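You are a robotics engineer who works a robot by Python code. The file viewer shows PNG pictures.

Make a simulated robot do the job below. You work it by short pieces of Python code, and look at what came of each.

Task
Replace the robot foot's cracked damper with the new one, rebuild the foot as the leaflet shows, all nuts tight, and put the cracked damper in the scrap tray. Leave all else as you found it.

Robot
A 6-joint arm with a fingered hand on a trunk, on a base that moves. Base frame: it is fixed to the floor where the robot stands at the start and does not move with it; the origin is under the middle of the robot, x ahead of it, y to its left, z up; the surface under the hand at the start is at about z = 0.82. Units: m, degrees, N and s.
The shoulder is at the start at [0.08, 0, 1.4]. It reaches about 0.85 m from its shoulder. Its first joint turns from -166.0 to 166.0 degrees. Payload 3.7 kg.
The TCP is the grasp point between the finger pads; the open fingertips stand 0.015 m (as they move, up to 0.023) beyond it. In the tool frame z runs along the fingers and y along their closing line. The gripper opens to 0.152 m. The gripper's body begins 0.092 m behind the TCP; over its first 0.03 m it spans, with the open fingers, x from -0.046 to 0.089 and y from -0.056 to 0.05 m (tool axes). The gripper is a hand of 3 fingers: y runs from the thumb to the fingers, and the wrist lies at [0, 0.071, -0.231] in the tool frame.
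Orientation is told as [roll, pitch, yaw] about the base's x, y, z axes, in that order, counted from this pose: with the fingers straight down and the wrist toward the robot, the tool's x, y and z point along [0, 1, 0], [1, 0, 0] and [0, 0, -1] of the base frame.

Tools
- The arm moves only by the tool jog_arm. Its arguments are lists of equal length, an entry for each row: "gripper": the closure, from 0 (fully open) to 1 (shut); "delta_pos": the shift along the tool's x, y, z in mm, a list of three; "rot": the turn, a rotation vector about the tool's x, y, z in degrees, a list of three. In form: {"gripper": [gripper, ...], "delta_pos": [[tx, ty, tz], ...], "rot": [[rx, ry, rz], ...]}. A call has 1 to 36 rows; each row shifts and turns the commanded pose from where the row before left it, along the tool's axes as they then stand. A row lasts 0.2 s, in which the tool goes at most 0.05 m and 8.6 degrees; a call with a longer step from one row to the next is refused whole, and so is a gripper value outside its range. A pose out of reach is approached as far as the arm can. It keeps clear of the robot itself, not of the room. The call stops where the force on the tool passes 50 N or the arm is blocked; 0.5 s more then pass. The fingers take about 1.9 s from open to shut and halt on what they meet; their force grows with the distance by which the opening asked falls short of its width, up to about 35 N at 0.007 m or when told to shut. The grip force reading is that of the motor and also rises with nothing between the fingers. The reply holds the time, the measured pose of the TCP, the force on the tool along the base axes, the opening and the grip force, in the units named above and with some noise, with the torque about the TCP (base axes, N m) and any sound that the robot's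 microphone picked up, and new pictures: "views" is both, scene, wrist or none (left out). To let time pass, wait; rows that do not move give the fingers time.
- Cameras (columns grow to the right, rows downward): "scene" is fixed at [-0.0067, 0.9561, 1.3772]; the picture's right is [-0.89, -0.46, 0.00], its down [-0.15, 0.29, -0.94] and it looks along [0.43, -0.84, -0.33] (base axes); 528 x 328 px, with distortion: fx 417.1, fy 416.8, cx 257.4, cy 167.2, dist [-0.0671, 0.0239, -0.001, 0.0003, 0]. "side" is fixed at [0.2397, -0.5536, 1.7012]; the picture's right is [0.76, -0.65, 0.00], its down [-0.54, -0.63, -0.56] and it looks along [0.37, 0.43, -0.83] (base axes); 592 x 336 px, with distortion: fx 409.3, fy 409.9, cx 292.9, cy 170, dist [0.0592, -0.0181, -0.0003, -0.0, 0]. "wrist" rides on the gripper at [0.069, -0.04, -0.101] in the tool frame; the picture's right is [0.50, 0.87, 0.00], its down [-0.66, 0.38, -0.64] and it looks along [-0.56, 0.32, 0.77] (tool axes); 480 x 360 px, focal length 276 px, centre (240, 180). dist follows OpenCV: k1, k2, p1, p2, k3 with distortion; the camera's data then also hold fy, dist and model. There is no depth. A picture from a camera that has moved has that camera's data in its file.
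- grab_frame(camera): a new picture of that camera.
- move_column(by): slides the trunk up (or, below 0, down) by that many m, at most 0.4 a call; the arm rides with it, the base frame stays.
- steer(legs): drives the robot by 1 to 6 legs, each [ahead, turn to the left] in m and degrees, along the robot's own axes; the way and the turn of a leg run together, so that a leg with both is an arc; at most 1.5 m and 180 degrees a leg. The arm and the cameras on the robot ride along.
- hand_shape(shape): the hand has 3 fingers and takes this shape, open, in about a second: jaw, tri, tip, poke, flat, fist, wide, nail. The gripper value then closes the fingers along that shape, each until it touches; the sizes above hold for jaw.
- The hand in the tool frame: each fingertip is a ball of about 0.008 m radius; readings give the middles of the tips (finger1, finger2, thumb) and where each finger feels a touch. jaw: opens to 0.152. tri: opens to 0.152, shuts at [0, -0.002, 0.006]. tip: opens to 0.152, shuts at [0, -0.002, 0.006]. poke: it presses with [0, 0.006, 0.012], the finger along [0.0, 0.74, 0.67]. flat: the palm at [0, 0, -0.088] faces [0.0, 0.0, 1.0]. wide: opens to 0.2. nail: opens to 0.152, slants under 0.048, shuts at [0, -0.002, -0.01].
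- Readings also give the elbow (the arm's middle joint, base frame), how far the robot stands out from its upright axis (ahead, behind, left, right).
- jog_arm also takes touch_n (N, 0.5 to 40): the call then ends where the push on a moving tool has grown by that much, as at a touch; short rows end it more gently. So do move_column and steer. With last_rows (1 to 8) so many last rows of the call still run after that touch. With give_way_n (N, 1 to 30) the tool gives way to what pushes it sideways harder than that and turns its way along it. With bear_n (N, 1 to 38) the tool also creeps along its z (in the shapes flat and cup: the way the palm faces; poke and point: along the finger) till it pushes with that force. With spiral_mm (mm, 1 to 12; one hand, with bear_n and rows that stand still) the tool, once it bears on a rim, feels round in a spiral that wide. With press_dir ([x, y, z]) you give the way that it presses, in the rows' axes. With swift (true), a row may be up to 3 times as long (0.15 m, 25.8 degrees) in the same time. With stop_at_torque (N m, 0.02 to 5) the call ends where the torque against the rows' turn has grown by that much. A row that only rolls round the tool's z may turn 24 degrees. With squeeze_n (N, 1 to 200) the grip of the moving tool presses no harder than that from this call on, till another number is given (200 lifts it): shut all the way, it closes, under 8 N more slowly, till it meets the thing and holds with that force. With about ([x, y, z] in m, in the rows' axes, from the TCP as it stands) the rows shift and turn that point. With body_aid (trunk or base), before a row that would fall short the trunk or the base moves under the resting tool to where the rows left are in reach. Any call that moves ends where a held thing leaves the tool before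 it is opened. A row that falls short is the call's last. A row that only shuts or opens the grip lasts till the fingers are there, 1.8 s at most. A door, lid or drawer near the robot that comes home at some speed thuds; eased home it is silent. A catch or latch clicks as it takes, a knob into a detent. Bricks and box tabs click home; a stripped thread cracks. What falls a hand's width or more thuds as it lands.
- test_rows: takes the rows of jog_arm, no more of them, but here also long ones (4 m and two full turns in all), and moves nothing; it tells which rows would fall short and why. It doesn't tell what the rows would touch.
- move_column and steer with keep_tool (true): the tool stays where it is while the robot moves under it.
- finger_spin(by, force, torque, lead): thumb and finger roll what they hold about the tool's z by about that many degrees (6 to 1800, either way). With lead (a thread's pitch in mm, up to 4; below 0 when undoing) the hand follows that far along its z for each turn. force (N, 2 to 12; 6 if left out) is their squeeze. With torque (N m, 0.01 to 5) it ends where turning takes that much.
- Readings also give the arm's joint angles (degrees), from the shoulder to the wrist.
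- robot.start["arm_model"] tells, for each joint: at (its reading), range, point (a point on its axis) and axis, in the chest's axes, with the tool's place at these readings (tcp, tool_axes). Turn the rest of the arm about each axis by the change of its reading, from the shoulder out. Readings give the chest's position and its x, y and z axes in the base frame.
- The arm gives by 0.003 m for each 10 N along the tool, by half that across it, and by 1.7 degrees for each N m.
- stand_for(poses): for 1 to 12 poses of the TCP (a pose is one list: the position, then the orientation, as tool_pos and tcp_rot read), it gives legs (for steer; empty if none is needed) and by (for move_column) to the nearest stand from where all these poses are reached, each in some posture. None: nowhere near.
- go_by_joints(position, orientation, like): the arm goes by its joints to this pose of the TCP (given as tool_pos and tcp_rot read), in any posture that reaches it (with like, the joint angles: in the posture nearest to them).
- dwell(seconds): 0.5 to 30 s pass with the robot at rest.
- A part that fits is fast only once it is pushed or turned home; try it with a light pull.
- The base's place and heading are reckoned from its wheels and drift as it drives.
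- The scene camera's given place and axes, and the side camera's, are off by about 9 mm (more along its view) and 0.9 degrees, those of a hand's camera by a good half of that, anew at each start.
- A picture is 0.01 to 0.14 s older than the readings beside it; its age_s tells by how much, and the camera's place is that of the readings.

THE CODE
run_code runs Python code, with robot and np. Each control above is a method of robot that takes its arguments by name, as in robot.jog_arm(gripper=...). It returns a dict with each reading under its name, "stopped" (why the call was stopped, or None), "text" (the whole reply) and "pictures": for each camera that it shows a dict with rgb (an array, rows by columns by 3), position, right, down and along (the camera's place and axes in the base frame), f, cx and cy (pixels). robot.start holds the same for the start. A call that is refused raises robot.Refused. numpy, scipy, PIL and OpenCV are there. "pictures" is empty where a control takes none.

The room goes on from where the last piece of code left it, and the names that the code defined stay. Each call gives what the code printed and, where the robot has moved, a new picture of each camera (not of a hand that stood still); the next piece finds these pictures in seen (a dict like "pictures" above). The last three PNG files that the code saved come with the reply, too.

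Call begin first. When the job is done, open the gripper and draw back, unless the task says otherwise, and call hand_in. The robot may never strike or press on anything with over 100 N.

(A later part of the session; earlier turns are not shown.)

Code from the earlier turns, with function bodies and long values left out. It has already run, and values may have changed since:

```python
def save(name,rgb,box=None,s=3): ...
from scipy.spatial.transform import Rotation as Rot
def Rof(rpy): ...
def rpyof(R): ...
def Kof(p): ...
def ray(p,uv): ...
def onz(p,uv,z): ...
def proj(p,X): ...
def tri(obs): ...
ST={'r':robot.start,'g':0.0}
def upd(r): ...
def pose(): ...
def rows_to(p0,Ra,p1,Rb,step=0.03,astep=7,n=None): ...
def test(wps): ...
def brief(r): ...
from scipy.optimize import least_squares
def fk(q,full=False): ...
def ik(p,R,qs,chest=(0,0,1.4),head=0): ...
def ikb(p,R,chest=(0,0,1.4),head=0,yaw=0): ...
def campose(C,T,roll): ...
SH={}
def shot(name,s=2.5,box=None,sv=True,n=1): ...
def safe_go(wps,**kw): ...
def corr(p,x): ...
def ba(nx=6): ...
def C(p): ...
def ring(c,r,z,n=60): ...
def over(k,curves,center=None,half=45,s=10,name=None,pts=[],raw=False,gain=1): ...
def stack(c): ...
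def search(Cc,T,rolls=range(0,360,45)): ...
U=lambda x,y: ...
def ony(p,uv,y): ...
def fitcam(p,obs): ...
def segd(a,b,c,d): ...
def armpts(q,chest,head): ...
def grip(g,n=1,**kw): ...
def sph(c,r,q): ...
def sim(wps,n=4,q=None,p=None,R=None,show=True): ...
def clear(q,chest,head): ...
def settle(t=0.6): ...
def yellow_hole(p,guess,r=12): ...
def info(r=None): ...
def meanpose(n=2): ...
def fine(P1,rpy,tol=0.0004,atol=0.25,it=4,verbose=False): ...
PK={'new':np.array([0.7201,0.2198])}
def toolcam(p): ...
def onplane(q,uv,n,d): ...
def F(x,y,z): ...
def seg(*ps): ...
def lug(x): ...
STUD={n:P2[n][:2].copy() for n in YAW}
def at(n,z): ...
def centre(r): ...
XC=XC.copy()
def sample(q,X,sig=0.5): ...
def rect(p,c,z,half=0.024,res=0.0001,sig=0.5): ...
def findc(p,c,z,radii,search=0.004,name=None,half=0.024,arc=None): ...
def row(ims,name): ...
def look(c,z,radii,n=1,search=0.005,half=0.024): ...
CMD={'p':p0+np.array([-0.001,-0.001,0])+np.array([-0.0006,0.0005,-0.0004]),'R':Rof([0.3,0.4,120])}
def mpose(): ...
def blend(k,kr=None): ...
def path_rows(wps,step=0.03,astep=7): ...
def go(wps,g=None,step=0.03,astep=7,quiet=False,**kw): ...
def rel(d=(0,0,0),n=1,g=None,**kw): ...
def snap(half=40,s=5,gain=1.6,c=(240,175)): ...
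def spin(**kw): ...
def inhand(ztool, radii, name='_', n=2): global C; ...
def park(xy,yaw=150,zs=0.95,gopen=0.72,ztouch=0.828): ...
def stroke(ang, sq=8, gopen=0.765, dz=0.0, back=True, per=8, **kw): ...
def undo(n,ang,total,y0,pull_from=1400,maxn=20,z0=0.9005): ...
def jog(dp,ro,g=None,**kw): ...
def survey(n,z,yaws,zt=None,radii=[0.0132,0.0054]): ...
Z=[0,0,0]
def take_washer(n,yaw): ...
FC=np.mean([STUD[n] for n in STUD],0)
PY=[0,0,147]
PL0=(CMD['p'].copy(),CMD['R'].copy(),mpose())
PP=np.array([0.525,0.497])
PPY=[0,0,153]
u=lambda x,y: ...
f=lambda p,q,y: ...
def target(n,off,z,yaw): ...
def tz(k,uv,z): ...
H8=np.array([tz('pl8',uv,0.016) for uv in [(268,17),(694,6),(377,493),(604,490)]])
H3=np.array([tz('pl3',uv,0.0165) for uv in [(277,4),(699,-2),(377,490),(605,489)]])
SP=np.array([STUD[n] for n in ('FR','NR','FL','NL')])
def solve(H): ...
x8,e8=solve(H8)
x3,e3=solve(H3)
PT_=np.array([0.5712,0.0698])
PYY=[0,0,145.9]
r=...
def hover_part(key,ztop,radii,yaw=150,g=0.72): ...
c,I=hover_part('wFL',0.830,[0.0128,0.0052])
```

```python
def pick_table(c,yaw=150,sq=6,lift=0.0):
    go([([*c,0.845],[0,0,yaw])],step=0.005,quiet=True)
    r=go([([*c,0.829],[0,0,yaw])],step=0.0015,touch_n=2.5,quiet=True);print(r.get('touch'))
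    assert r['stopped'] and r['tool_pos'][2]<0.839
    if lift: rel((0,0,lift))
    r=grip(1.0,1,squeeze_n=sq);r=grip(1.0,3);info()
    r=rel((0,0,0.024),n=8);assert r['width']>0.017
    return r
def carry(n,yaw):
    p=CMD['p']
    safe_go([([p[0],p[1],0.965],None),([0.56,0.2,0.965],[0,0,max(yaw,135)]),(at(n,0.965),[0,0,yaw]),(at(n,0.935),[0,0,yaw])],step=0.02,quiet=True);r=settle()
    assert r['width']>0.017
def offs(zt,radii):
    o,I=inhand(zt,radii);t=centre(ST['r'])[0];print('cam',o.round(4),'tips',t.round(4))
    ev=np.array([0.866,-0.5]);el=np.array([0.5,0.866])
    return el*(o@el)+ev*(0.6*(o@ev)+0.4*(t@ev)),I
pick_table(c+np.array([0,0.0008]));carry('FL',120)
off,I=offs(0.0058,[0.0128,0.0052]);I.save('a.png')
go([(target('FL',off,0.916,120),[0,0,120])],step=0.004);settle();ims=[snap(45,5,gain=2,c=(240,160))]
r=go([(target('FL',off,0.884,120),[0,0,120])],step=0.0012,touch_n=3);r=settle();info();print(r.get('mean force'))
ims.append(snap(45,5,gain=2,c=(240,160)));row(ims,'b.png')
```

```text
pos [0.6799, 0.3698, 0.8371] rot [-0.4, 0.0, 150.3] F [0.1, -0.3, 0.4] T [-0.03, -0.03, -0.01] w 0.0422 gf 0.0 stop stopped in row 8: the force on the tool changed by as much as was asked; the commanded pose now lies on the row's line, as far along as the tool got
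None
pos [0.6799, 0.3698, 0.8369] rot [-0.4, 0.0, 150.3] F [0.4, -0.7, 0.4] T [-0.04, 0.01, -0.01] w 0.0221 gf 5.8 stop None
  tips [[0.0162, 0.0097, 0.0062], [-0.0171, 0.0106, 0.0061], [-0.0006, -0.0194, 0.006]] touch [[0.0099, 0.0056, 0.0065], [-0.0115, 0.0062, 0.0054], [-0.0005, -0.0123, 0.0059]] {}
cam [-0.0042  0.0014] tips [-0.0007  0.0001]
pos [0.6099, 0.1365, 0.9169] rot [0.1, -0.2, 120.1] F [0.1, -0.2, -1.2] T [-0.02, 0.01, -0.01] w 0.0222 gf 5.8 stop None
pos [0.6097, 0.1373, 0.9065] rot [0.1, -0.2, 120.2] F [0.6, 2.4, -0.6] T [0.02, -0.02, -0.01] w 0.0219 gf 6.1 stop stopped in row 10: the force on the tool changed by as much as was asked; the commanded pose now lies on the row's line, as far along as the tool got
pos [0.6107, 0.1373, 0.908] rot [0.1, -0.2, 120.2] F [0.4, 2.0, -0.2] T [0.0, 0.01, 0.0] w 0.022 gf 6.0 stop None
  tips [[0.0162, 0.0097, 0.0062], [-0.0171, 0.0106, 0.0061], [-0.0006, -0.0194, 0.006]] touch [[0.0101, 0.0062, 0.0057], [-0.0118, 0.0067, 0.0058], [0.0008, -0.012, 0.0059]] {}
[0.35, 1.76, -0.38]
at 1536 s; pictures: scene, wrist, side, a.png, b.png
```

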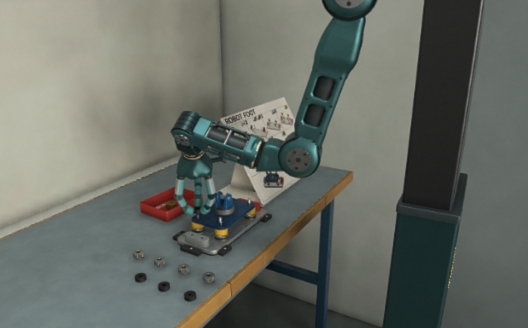

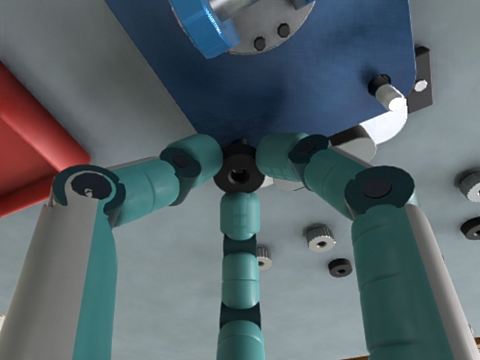

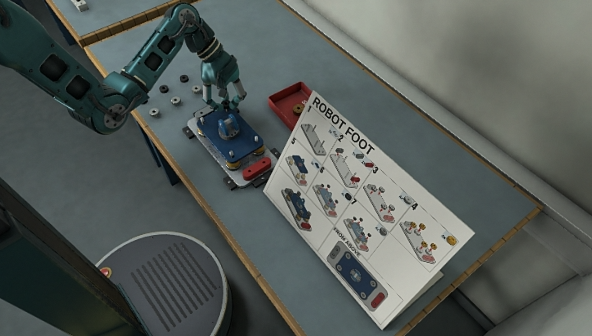

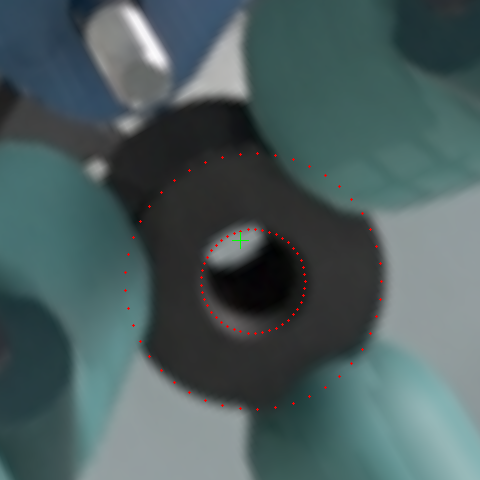

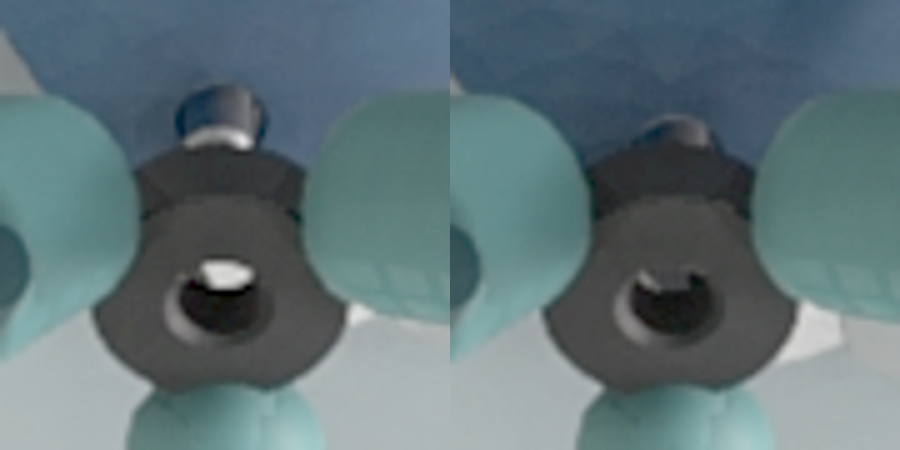

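```python
off=np.array([-0.0009,0.0001])
go([(target('FL',off,CMD['p'][2],120),[0,0,120])],step=0.001)
r=go([(target('FL',off,0.884,120),[0,0,120])],step=0.0012,touch_n=4);r=settle();info();print(r.get('mean force'))
ims=[snap(45,5,gain=2,c=(240,160))]
if r['tool_pos'][2]<0.893:
    grip(0.745,3);go([(at('FL',0.915),[0,0,120])],step=0.004,touch_n=4);settle();ims.append(snap(45,5,gain=2,c=(240,150)))
row(ims,'b.png')
```

```text
pos [0.6114, 0.1378, 0.9072] rot [0.1, -0.2, 120.2] F [-0.4, 0.5, -0.6] T [-0.02, -0.01, 0.05] w 0.0226 gf 5.5 stop None
pos [0.611, 0.1391, 0.8896] rot [0.1, -0.2, 120.2] F [0.1, -0.1, 1.3] T [-0.02, -0.04, -0.02] w 0.0216 gf 6.0 stop stopped in row 17: the force on the tool changed by as much as was asked; the commanded pose now lies on the row's line, as far along as the tool got
pos [0.611, 0.1391, 0.8896] rot [0.1, -0.2, 120.2] F [0.7, -0.3, 1.5] T [-0.02, 0.02, -0.01] w 0.0217 gf 6.6 stop None
  tips [[0.0162, 0.0097, 0.0062], [-0.0163, 0.0088, 0.0068], [-0.0006, -0.0194, 0.006]] touch [[0.0114, 0.0074, 0.0084], [-0.0108, 0.0054, 0.0059], [-0.0001, -0.0135, 0.0057]] {}
[-0.15, -0.04, 1.3]
pos [0.6109, 0.1368, 0.9142] rot [0.1, -0.1, 120.1] F [-0.1, 0.2, -1.1] T [-0.02, 0.0, -0.02] w 0.0395 gf 0.0 stop None
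at 1546 s; pictures: scene, wrist, side, b.png
```

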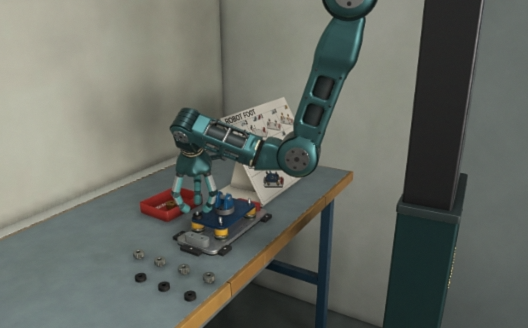

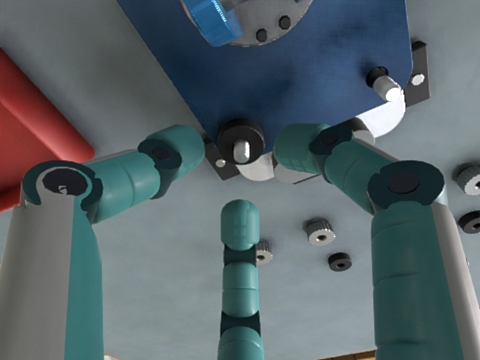

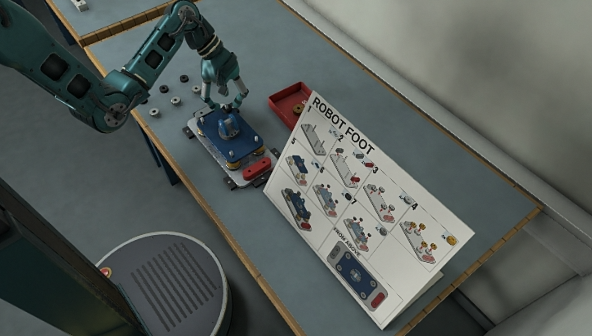

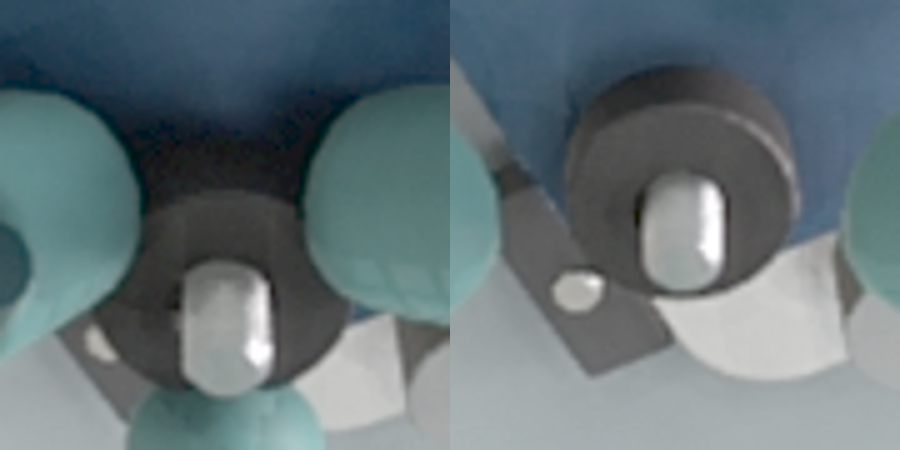

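```python
def offs(zt,radii):
    o,I=inhand(zt,radii);t=centre(ST['r'])[0];print('cam',o.round(4),'tips',t.round(4))
    ev=np.array([0.866,-0.5]);el=np.array([0.5,0.866])
    return el*(0.7*(o@el)+0.3*(t@el))+ev*(0.4*(o@ev)+0.6*(t@ev)),I
def insert(n,off,yaw,zfrom,zto,zok,tn=3.5):
    xy=target(n,off,0,yaw)[:2]
    go([([*xy,zfrom],[0,0,yaw])],step=0.004,quiet=True)
    for i in range(4):
        r=go([([*xy,zto],[0,0,yaw])],step=0.0012,touch_n=tn,quiet=True);r=settle(0.8);F=np.array(r['mean force']);print('  at',r['tool_pos'],F)
        if r['tool_pos'][2]<zok: return True
        f=np.linalg.norm(F[:2])
        if f<0.5: return False
        xy=xy+F[:2]/f*0.001
        go([([*xy,CMD['p'][2]+0.0005],[0,0,yaw])],step=0.001,quiet=True)
    return False
def fit_washer(n,yaw):
    c,I0=hover_part('w'+n,0.8305,[0.0128,0.0052])
    pick_table((2*c+PK['w'+n][:2])/3);carry(n,yaw)
    off,I=offs(0.002,[0.0128,0.0052])
    ok=insert(n,off,yaw,0.915,0.884,0.893)
    ims=[I0.resize((450,450)),snap(45,5,gain=2,c=(240,160))]
    if ok:
        grip(0.745,3);go([(at(n,0.915),[0,0,yaw])],step=0.004,touch_n=4,quiet=True);settle();ims.append(snap(45,5,gain=2,c=(240,150)))
    row(ims,'w_'+n+'.png');return ok
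print(fit_washer('NL',150))
```

```text
wNL [0.6101 0.3693] [0.6093 0.3719 0.8598]
pos [0.6099, 0.3709, 0.8365] rot [0.0, 0.1, 149.9] F [0.2, -0.5, 0.8] T [0.02, -0.03, 0.0] w 0.0432 gf 0.0 stop stopped in row 8: the force on the tool changed by as much as was asked; the commanded pose now lies on the row's line, as far along as the tool got
None
pos [0.6099, 0.3708, 0.8362] rot [-0.1, 0.1, 149.9] F [0.9, -0.3, -0.1] T [-0.03, 0.02, 0.01] w 0.0225 gf 5.8 stop None
  tips [[0.016, 0.0089, 0.0061], [-0.0174, 0.0099, 0.0061], [0.0007, -0.0172, 0.0064]] touch [[0.0095, 0.0058, 0.0064], [-0.0121, 0.0064, 0.0063], [-0.0005, -0.0125, 0.0064]] {}
cam [-0.0005 -0.0026] tips [-0.0013  0.0015]
pos [0.5338, 0.1413, 0.889] rot [0.0, 0.1, 149.9] F [-0.2, -0.4, 1.2] T [-0.02, 0.01, -0.02] w 0.0223 gf 6.2 stop stopped in row 25: the force on the tool changed by as much as was asked; the commanded pose now lies on the row's line, as far along as the tool got
  at [0.534, 0.1413, 0.889] [ 0.53 -0.1   0.88]
True
at 1575 s; pictures: scene, wrist, side, w_NL.png
```

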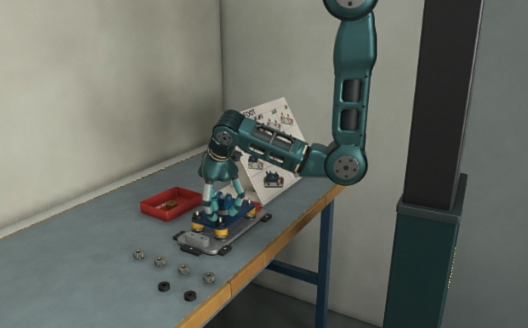

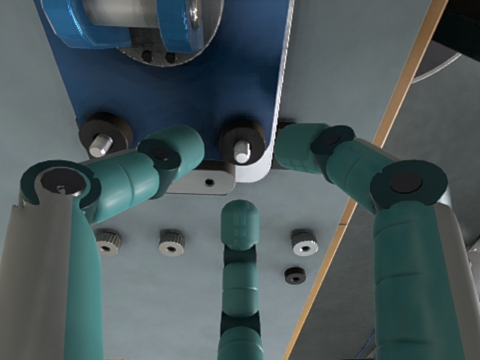

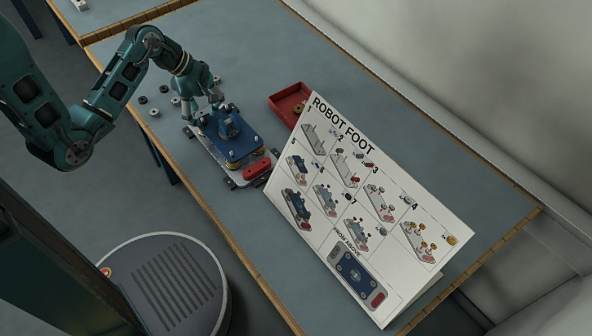

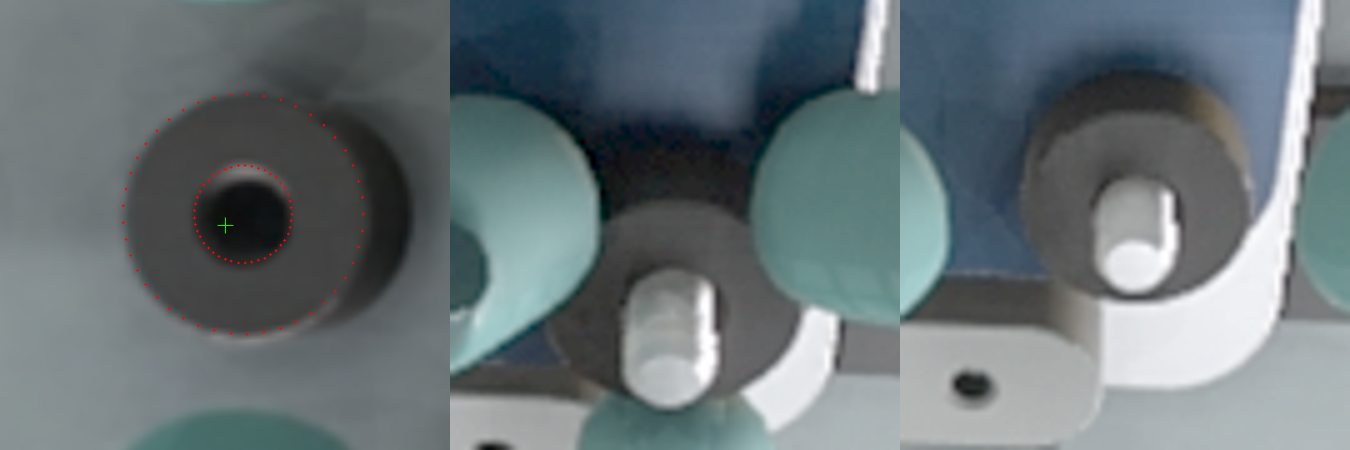

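```python
ks=[k for k in SH if k!='_']
cp=np.array([SH[k]['tR'].T@(SH[k]['position']-SH[k]['tp']) for k in ks]);print(np.median(cp,0),cp.std(0))
CRm=Rot.from_matrix([SH[k]['tR'].T@np.stack([SH[k]['right'],SH[k]['down'],SH[k]['along']],1) for k in ks]).mean().as_matrix();CPm=np.median(cp,0)
def toolcam(p):
    p=SH[p] if isinstance(p,str) else p
    o=dict(p);o['position']=CPm;o['right'],o['down'],o['along']=CRm.T
    return corr(o,XC)
ok=fit_washer('FR',110);print(ok)
if ok: print(fit_washer('NR',95))
```

```text
[ 0.0691 -0.0398 -0.1016] [0.0007 0.0009 0.0008]
wFR [0.5405 0.3701] [0.542  0.3685 0.8621]
pos [0.5408, 0.3705, 0.837] rot [0.0, 0.1, 149.9] F [-0.4, 0.2, 2.6] T [-0.01, 0.05, -0.02] w 0.0426 gf 0.1 stop stopped in row 9: the force on the tool changed by as much as was asked; the commanded pose now lies on the row's line, as far along as the tool got
[[0.0247, 0.0151, 0.0156], [-0.024, 0.0164, 0.0158], None]
pos [0.5414, 0.3698, 0.8358] rot [-0.1, 0.1, 149.9] F [-0.7, -0.7, 0.1] T [0.0, 0.0, 0.01] w 0.022 gf 6.1 stop None
  tips [[0.0167, 0.0101, 0.006], [-0.0155, 0.0092, 0.0065], [-0.0001, -0.018, 0.0064]] touch [[0.0115, 0.0081, 0.0066], [-0.011, 0.007, 0.007], [0.0001, -0.0117, 0.0065]] {}
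cam [ 0.0017 -0.0009] tips [0.0009 0.0005]
pos [0.6057, -0.0018, 0.9084] rot [-0.1, 0.2, 110.2] F [-1.8, -0.1, 0.8] T [0.0, 0.01, 0.01] w 0.0221 gf 5.5 stop stopped in row 8: the force on the tool changed by as much as was asked; the commanded pose now lies on the row's line, as far along as the tool got
  at [0.6059, -0.0018, 0.9084] [-1.82 -0.8   1.3 ]
pos [0.6052, -0.001, 0.9075] rot [-0.2, -0.2, 109.7] F [-0.4, -0.2, -0.1] T [0.01, -0.02, 0.0] w 0.0221 gf 6.1 stop stopped in row 4: the force on the tool changed by as much as was asked; the commanded pose now lies on the row's line, as far along as the tool got
  at [0.6053, -0.001, 0.9078] [-0.46 -0.39 -0.6 ]
pos [0.6044, -0.0011, 0.8897] rot [-0.3, -0.2, 109.7] F [-0.4, -0.5, 0.7] T [0.03, -0.02, -0.01] w 0.0224 gf 5.7 stop stopped in row 19: the force on the tool changed by as much as was asked; the commanded pose now lies on the row's line, as far along as the tool got
  at [0.6043, -0.001, 0.8897] [-0.22 -0.51  1.23]
True
wNR [0.4693 0.369 ] [0.4695 0.3711 0.8584]
pos [0.4684, 0.3691, 0.8359] rot [0.1, 0.2, 150.2] F [0.4, -0.5, 1.5] T [0.02, -0.03, -0.05] w 0.0419 gf 0.1 stop stopped in row 9: the force on the tool changed by as much as was asked; the commanded pose now lies on the row's line, as far along as the tool got
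[None, [-0.024, 0.0153, 0.0157], None]
pos [0.469, 0.3697, 0.8364] rot [0.2, 0.2, 150.2] F [0.2, 0.8, 0.2] T [0.0, 0.0, 0.01] w 0.022 gf 6.0 stop None
  tips [[0.0157, 0.009, 0.0068], [-0.0164, 0.0091, 0.006], [0.0, -0.0187, 0.0057]] touch [[0.0111, 0.0064, 0.0057], [-0.0116, 0.0056, 0.0054], [0.0, -0.0121, 0.0057]] {}
cam [ 0.0014 -0.0012] tips [-0.0004  0.0006]
pos [0.5293, 0.0018, 0.8902] rot [0.2, -0.2, 94.9] F [0.0, 1.2, 0.2] T [0.02, 0.0, 0.0] w 0.0223 gf 6.1 stop stopped in row 25: the force on the tool changed by as much as was asked; the commanded pose now lies on the row's line, as far along as the tool got
  at [0.5293, 0.0018, 0.8902] [-0.26  0.31  0.65]
True
at 1642 s; pictures: scene, wrist, side, w_FR.png, w_NR.png
```

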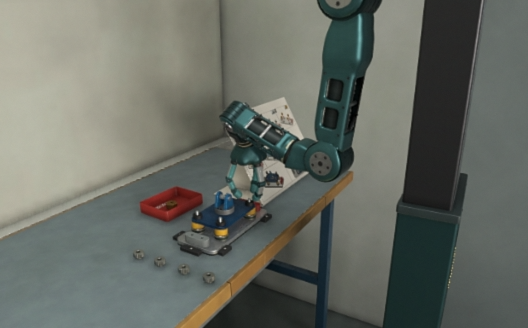

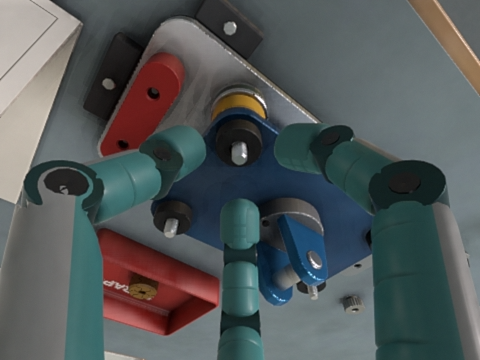

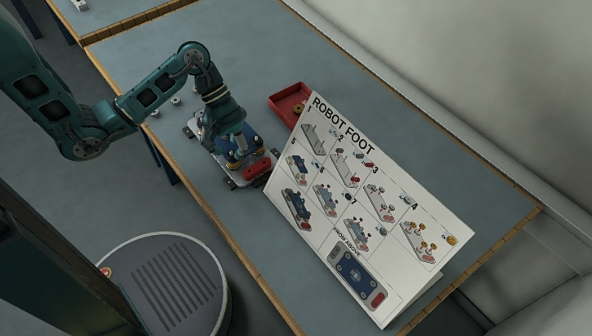

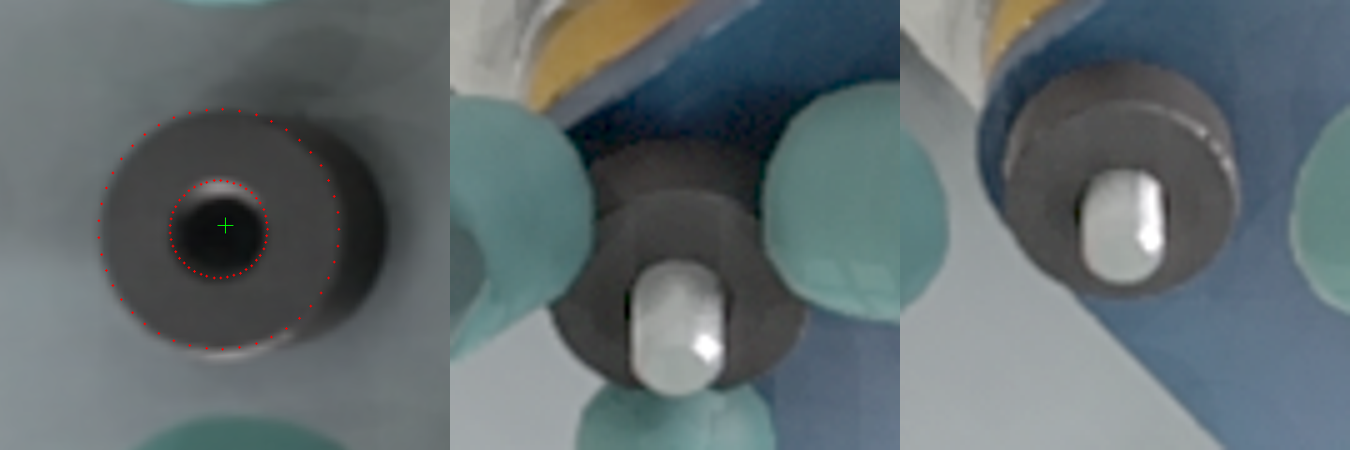

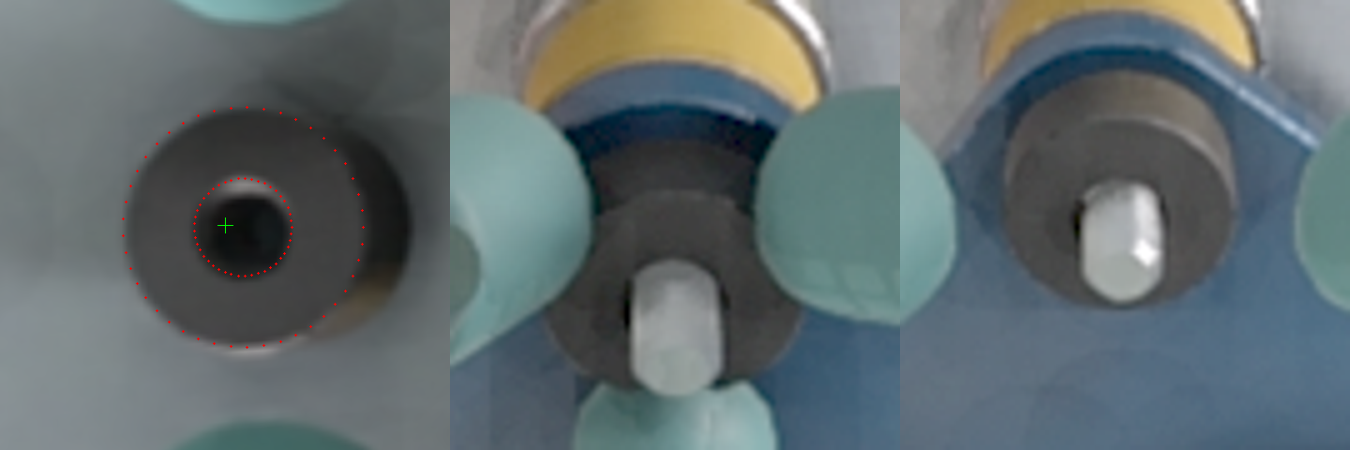

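```python
def bring_nut(n,yaw):
    c,I0=hover_part('n'+n,0.835,[0.0132,0.0054])
    pick_table((2*c+PK['n'+n][:2])/3,sq=8);carry(n,yaw)
    off,I=offs(0.001,[0.0132,0.0054])
    ok=insert(n,off,yaw,0.916,0.899,0.9075)
    row([I0.resize((450,450)),I.resize((450,450)),snap(45,5,gain=2,c=(240,160))],'n_'+n+'.png');return ok
print(bring_nut('FL',160));info()
```

```text
nFL [0.6789 0.3   ] [0.6801 0.3    0.8585]
pos [0.6792, 0.2997, 0.8354] rot [-0.1, -0.1, 150.1] F [-0.4, 0.0, 0.1] T [-0.03, 0.02, 0.01] w 0.043 gf 0.2 stop stopped in row 9: the force on the tool changed by as much as was asked; the commanded pose now lies on the row's line, as far along as the tool got
[[0.0259, 0.0126, 0.016], None, None]
pos [0.679, 0.2996, 0.8353] rot [-0.1, -0.1, 150.1] F [-1.0, -0.3, 0.3] T [-0.04, 0.01, 0.0] w 0.0227 gf 7.8 stop None
  tips [[0.0187, 0.0099, 0.0059], [-0.0158, 0.0087, 0.005], [-0.0004, -0.0192, 0.0065]] touch [[0.0127, 0.007, 0.0074], [-0.0111, 0.0077, 0.0067], [0.0008, -0.0128, 0.0058]] {}
cam [-0.0012  0.001 ] tips [0.0018 0.0002]
pos [0.6139, 0.1388, 0.9032] rot [0.1, 0.0, 159.9] F [-0.8, -0.4, 0.6] T [0.02, -0.01, 0.02] w 0.0235 gf 8.4 stop stopped in row 14: the force on the tool changed by as much as was asked; the commanded pose now lies on the row's line, as far along as the tool got
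  at [0.614, 0.1389, 0.9031] [-0.97 -0.56  0.07]
True
pos [0.614, 0.1389, 0.9031] rot [0.1, 0.0, 159.9] F [-1.1, -0.9, -0.3] T [0.03, 0.01, 0.03] w 0.0235 gf 8.3 stop None
  tips [[0.0187, 0.0099, 0.0059], [-0.0175, 0.0097, 0.0064], [0.0003, -0.0174, 0.0063]] touch [[0.0128, 0.008, 0.0058], [-0.0113, 0.0079, 0.006], [0.0002, -0.012, 0.0064]] {}
at 1666 s; pictures: scene, wrist, side, n_FL.png
```

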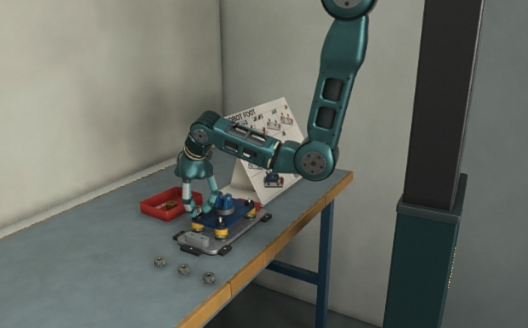

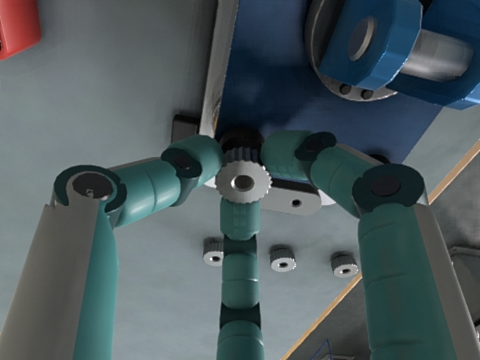

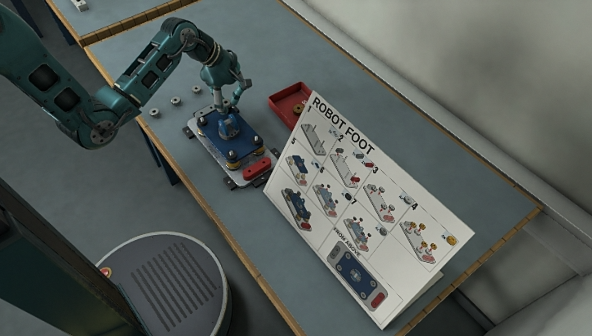

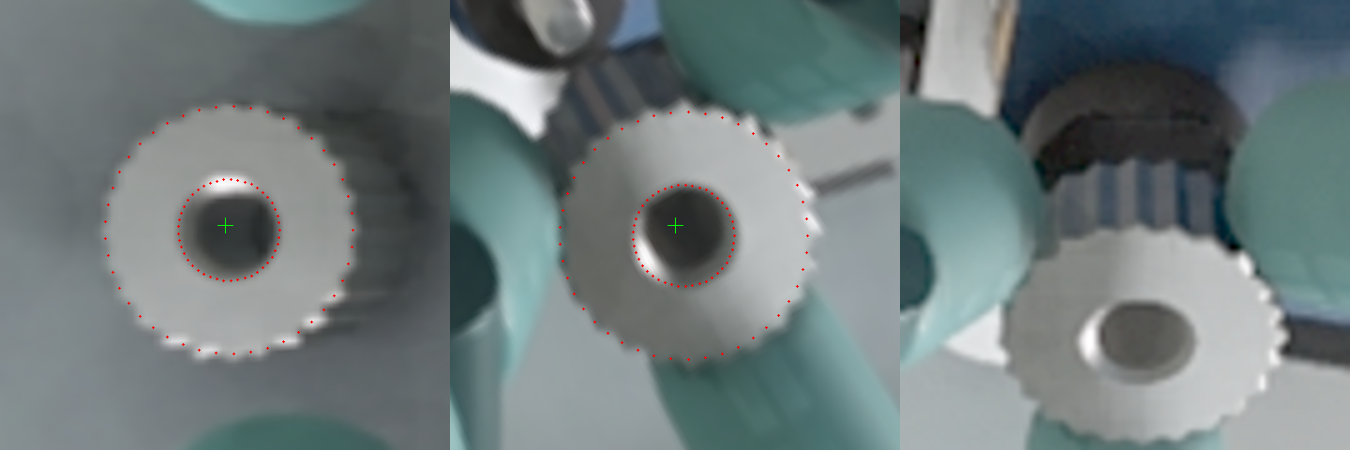

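```python
def start_thread(n,y0,ang,k=3):
    tot=0
    for i in range(k):
        if i: grip(1.0,1,squeeze_n=8)
        m=int(np.ceil(ang/6))
        r=jog([Z]*(m+2),[Z]*2+[[0,0,ang/m]]*m,g=[1.0]*(m+2),bear_n=3,squeeze_n=8);ST['g']=1.0;brief(r);tot+=ang
        if r['stopped']: return tot,False
        if i==k-1:
            z=CMD['p'][2]
            r=rel((0,0,0.006),n=6,touch_n=6);r2=settle();print('pull',r['stopped'] is not None,r2['tool_pos'],r2['mean force']);held=r['stopped'] is not None and r2['tool_pos'][2]<z+0.003
            if not held: return tot,False
        grip(0.765,2);go([(at(n,0.9035),[0,0,y0])],astep=10,quiet=True)
    return tot,True
print(start_thread('FL',160,55));row([snap(45,7,gain=2,c=(240,165))],'a.png')
```

```text
pos [0.6124, 0.1377, 0.9036] rot [-0.2, 0.4, 104.8] F [-2.8, -1.3, 2.5] T [0.0, 0.06, 0.05] w 0.0239 gf 7.9 stop None
pos [0.6109, 0.1372, 0.9005] rot [-0.1, 0.2, 105.0] F [-1.9, -2.4, 2.2] T [0.0, 0.05, 0.04] w 0.0233 gf 8.1 stop None
pos [0.6125, 0.1371, 0.9004] rot [0.1, 0.1, 105.0] F [-1.2, -3.5, 3.2] T [-0.01, -0.03, 0.0] w 0.024 gf 7.9 stop None
pull True [0.6129, 0.1382, 0.9022] [0.16, -3.06, 0.06]
(165, True)
at 1689 s; pictures: scene, wrist, side, a.png
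```

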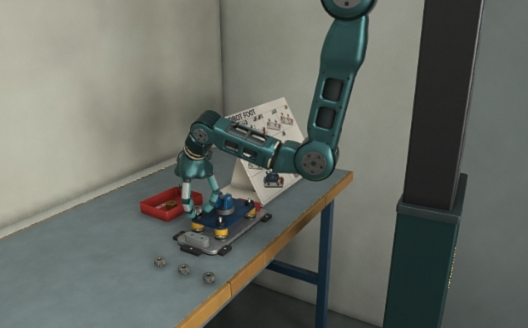

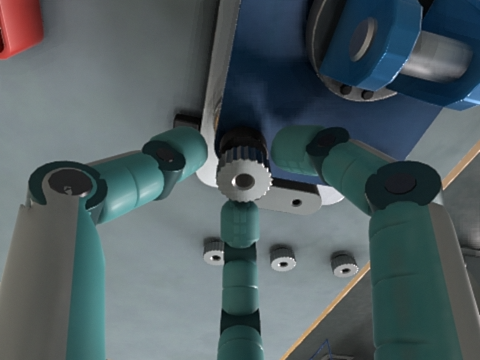

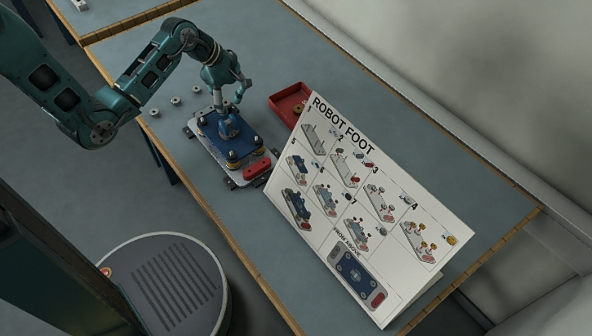

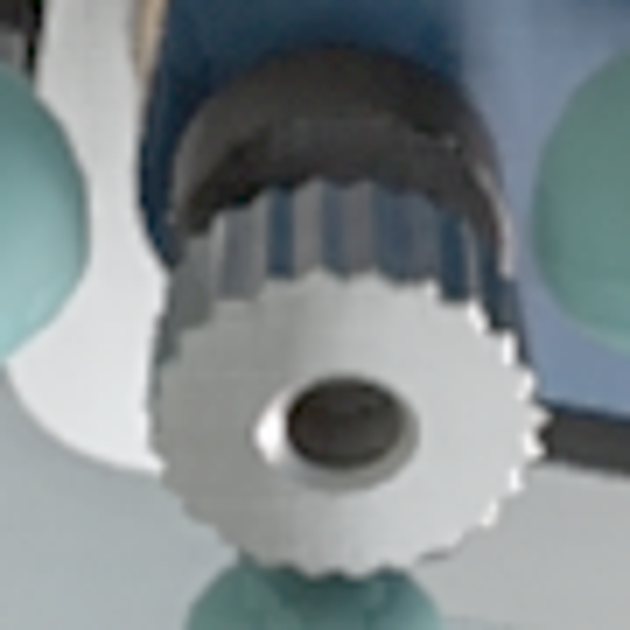

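```python
def rundown(n,y0,ang,total,maxn=30):
    log=[]
    for i in range(maxn):
        z=0.9035-min(total,1500)/360*0.001
        if np.linalg.norm(CMD['p']-at(n,z))>0.0008 or abs(rpyof(CMD['R'])[2]-y0)>1: go([(at(n,z),[0,0,y0])],step=0.003,astep=10,quiet=True)
        r=stroke(-ang,dz=-ang/360,sq=8 if total<1200 else 14,per=8 if total<1200 else 5,stop_at_torque=0.14,back=False)
        total+=y0-r['tcp_rot'][2];log.append((round(total),r['ft_torque'][2]))
        stop=r['stopped'] or r['ft_torque'][2]>0.13
        if stop: brief(r);break
        ST['g']=0.765;m=int(np.ceil(ang/10));r2=jog([Z]*(2+m),[Z]*2+[[0,0,-ang/m]]*m)
        if r2['stopped']: brief(r2);break
    print(log);return total
TOT={}
TOT['FL']=rundown('FL',160,55,165);row([snap(45,7,gain=2,c=(240,165))],'a.png')
```

```text
pos [0.612, 0.1383, 0.8997] rot [-0.2, -0.2, 129.5] F [-0.7, 0.3, 0.4] T [0.01, 0.01, 0.08] w 0.0239 gf 14.3 stop stopped in row 9: the torque grew by the amount asked; the commanded pose is now the measured one
[(220, 0.01), (275, 0.01), (330, 0.01), (386, 0.01), (441, 0.02), (496, 0.02), (551, 0.04), (607, 0.08), (662, 0.02), (717, 0.05), (772, 0.03), (827, 0.01), (882, 0.0), (937, -0.01), (993, 0.05), (1048, 0.02), (1103, 0.03), (1158, 0.02), (1214, 0.01), (1269, 0.01), (1324, 0.05), (1379, 0.12), (1409, 0.08)]
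at 1831 s; pictures: scene, wrist, side, a.png
```

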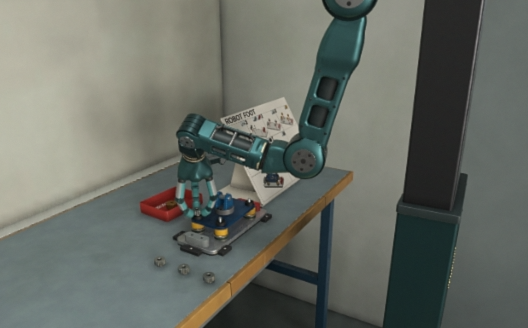

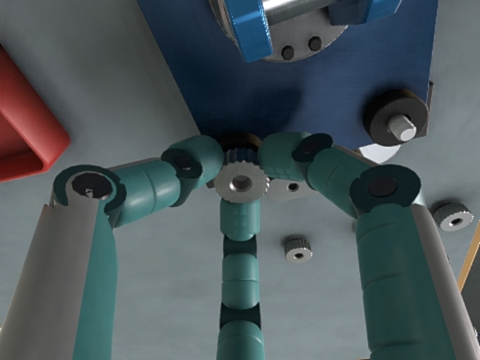

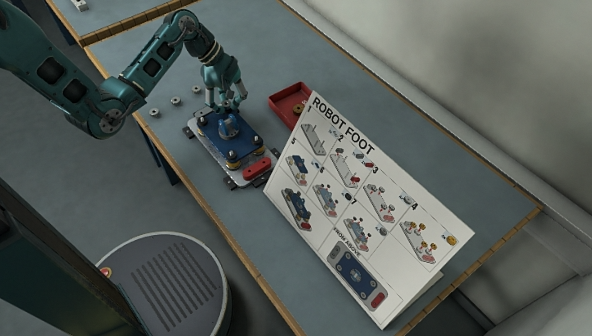

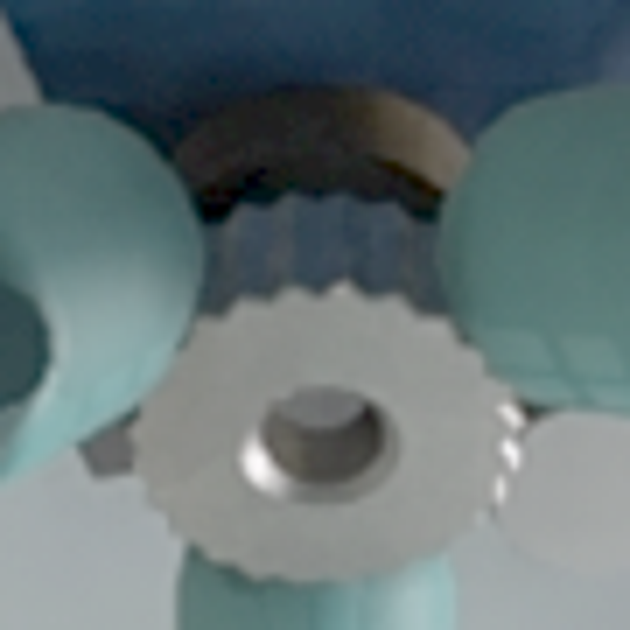

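```python
def torque(k=3):
    return float(np.mean([settle(0.5)['ft_torque'][2] for i in range(k)]))
def tighten(n,y0,ang,goal=0.29,maxdeg=130):
    log=[];tot=0
    while tot<maxdeg:
        grip(0.765,2);go([(at(n,0.8995),[0,0,y0])],step=0.003,astep=10,quiet=True)
        grip(1.0,1,squeeze_n=24);a=0
        while a<ang and tot<maxdeg:
            st=4 if not log or log[-1][1]>0.17 else 7
            if a==0: st=4
            r=jog([Z]*3,[[0,0,st/2]]*2+[Z],stop_at_torque=0.35);a+=st;tot+=st
            t=torque(2 if r['ft_torque'][2]>0.2 else 1);log.append((tot,round(t,3)))
            if r['stopped']: brief(r)
            if t>=goal:
                t=(t*2+torque(3)*3)/5
                if t>=goal-0.005: print(log,'final',round(t,3),ST['r']['tcp_rot'],ST['r']['force']);return True
    print(log);return False
print(tighten('FL',155,48));row([snap(45,7,gain=2,c=(240,165))],'a.png')
```

```text
[(4, 0.13), (11, 0.17), (18, 0.22), (22, 0.16), (29, 0.2), (33, 0.2), (37, 0.225), (41, 0.215), (45, 0.3), (49, 0.255), (53, 0.02), (60, 0.25), (64, 0.26), (68, 0.295)] final 0.286 [-0.1, -0.1, 136.4] [1.5, 1.9, -0.2]
True
at 1869 s; pictures: scene, wrist, side, a.png
```

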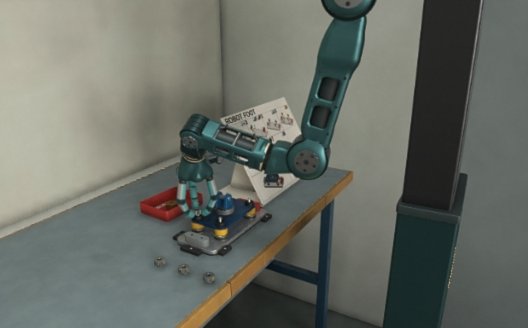

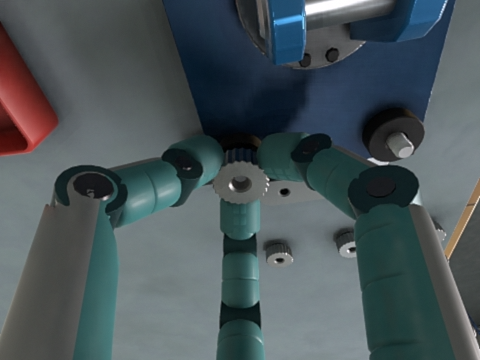

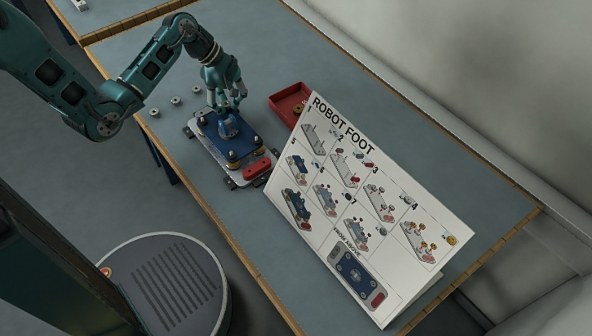

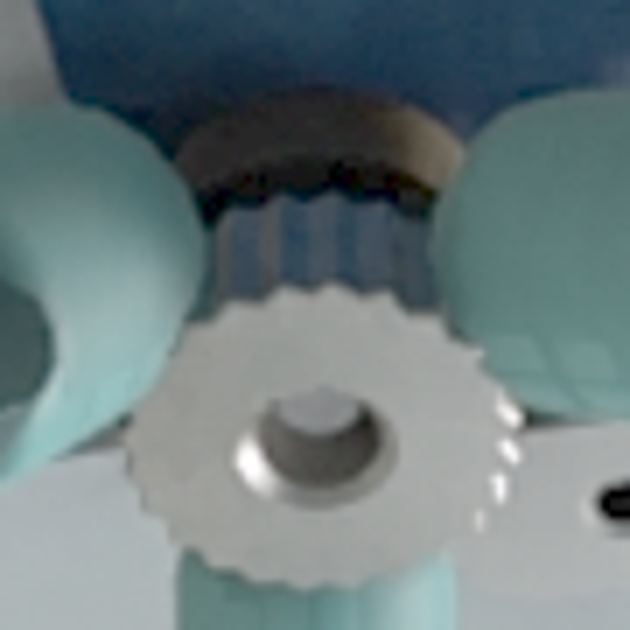

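```python
def leave(n,yaw):
    grip(0.765,2);go([(at(n,0.90),[0,0,yaw])],step=0.003,astep=10,quiet=True);go([(at(n,0.93),[0,0,yaw])],step=0.006,quiet=True)
leave('FL',130)
ok=bring_nut('NR',135);info()
if ok:
    tot,ok=start_thread('NR',135,55);print(tot,ok)
row([snap(45,7,gain=2,c=(240,165))],'a.png')
```

```text
nNR [0.4683 0.2989] [0.4685 0.2996 0.8602]
pos [0.4691, 0.2997, 0.8364] rot [0.0, -0.1, 150.2] F [0.1, 0.7, 0.0] T [0.01, 0.03, 0.0] w 0.0423 gf 0.1 stop stopped in row 9: the force on the tool changed by as much as was asked; the commanded pose now lies on the row's line, as far along as the tool got
[None, [-0.025, 0.0129, 0.0162], None]
pos [0.4691, 0.2994, 0.8361] rot [0.1, -0.1, 150.2] F [0.2, -0.6, -0.1] T [-0.01, 0.04, -0.02] w 0.0224 gf 8.4 stop None
  tips [[0.0162, 0.0084, 0.0063], [-0.0177, 0.0104, 0.006], [0.0, -0.019, 0.0061]] touch [[0.012, 0.0063, 0.0054], [-0.0113, 0.0072, 0.0059], [0.0001, -0.0135, 0.0064]] {}
cam [-0.0026  0.0007] tips [-0.0013  0.0003]
pos [0.5263, 0.0006, 0.9038] rot [-0.1, -0.1, 135.1] F [1.4, 1.1, -1.3] T [0.05, 0.0, -0.04] w 0.0219 gf 8.5 stop stopped in row 11: the force on the tool changed by as much as was asked; the commanded pose now lies on the row's line, as far along as the tool got
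  at [0.5263, 0.0006, 0.9038] [ 1.81  1.59 -1.14]
pos [0.5263, 0.0006, 0.9038] rot [-0.1, -0.1, 135.1] F [2.1, 2.4, -0.9] T [0.0, 0.01, 0.01] w 0.0219 gf 7.7 stop None
  tips [[0.0143, 0.0093, 0.0064], [-0.0166, 0.009, 0.0058], [-0.0001, -0.017, 0.0047]] touch [[0.0111, 0.0058, 0.0061], [-0.0131, 0.0067, 0.0063], [-0.0005, -0.0125, 0.0047]] {}
pos [0.5265, 0.0022, 0.9028] rot [-0.2, 0.0, 80.1] F [0.6, 3.2, 3.5] T [0.05, 0.02, 0.04] w 0.0223 gf 7.7 stop None
pos [0.5278, 0.0024, 0.9014] rot [-0.3, 0.2, 79.9] F [-1.7, -0.7, 3.2] T [-0.01, -0.02, 0.05] w 0.0226 gf 7.9 stop None
pos [0.5287, 0.0015, 0.8998] rot [-0.2, 0.2, 79.9] F [-1.5, -1.0, 2.9] T [-0.01, 0.02, 0.05] w 0.0231 gf 8.0 stop None
pull True [0.5276, 0.0013, 0.902] [-1.29, -0.86, -0.06]
165 True
at 1919 s; pictures: scene, wrist, side, n_NR.png, a.png
```

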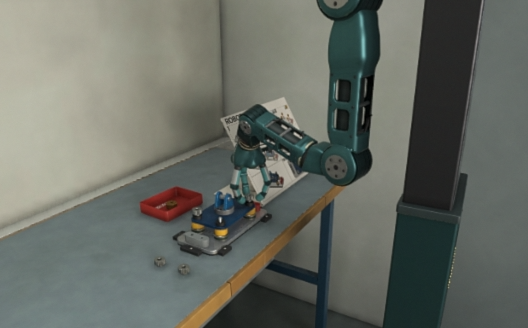

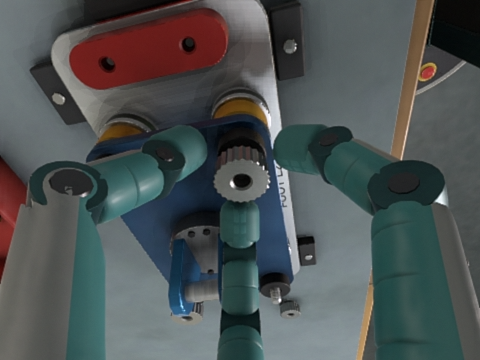

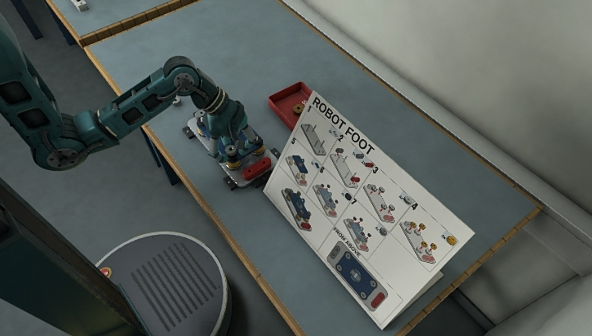

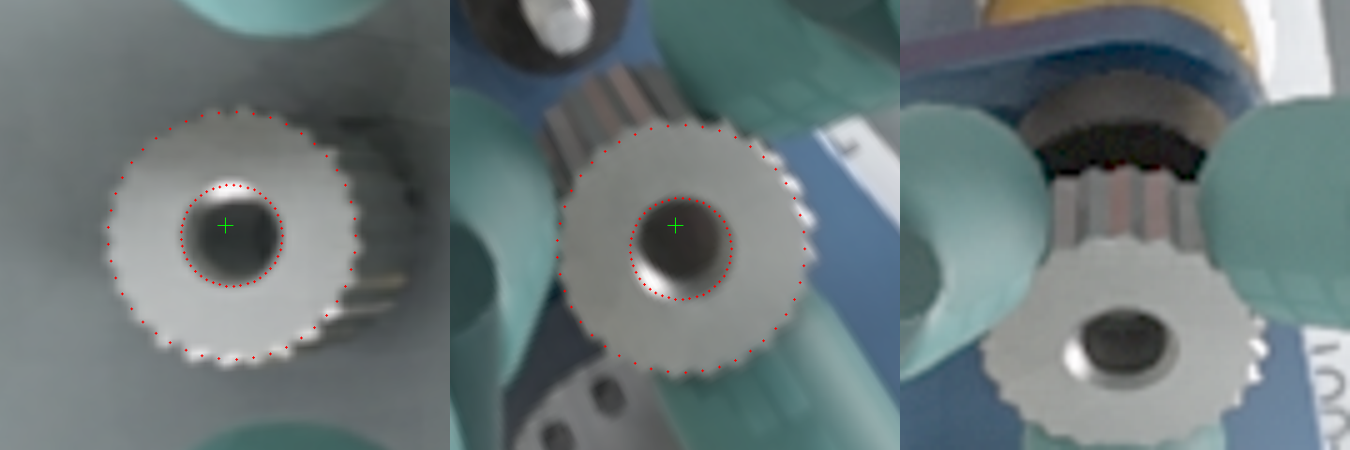

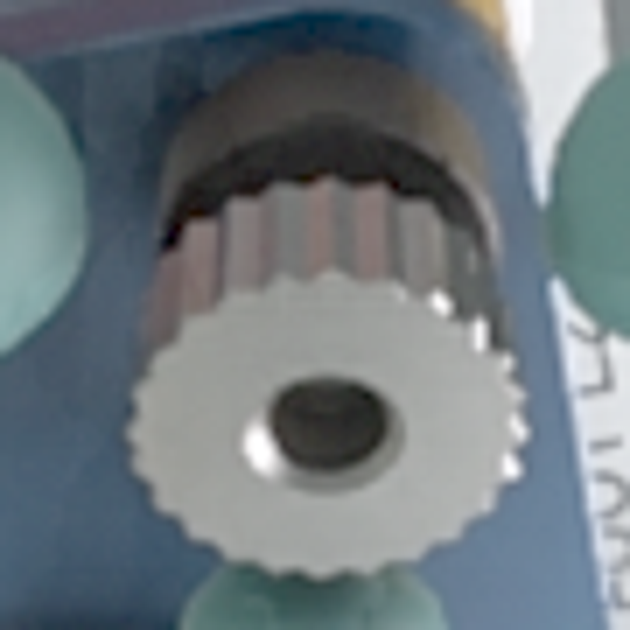

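```python
TOT['NR']=rundown('NR',135,55,165)
if TOT['NR']>1250: print(tighten('NR',132,48))
row([snap(45,7,gain=2,c=(240,165))],'a.png')
```

```text
pos [0.5278, 0.0019, 0.8994] rot [0.0, 0.0, 80.0] F [-0.5, 1.0, -0.7] T [0.01, 0.0, 0.14] w 0.0222 gf 13.8 stop None
[(220, 0.02), (275, -0.01), (330, 0.04), (386, 0.05), (441, 0.03), (496, 0.05), (551, 0.06), (607, 0.05), (662, 0.06), (717, 0.04), (773, 0.02), (828, -0.03), (883, 0.01), (938, 0.05), (993, 0.04), (1048, 0.0), (1104, 0.04), (1159, 0.0), (1214, 0.03), (1269, 0.05), (1324, 0.1), (1379, 0.14)]
[(4, 0.13), (11, 0.12), (18, 0.14), (25, 0.12), (32, 0.18), (36, 0.2), (40, 0.21), (44, 0.21), (48, 0.225), (52, 0.04), (59, 0.205), (63, 0.245), (67, 0.245), (71, 0.26), (75, 0.24), (79, 0.285), (83, 0.245), (87, 0.275), (91, 0.27), (95, 0.275), (99, 0.35)] final 0.342 [-0.2, -0.2, 81.6] [-0.6, 0.5, 0.2]
True
at 2104 s; pictures: scene, wrist, side, a.png
```

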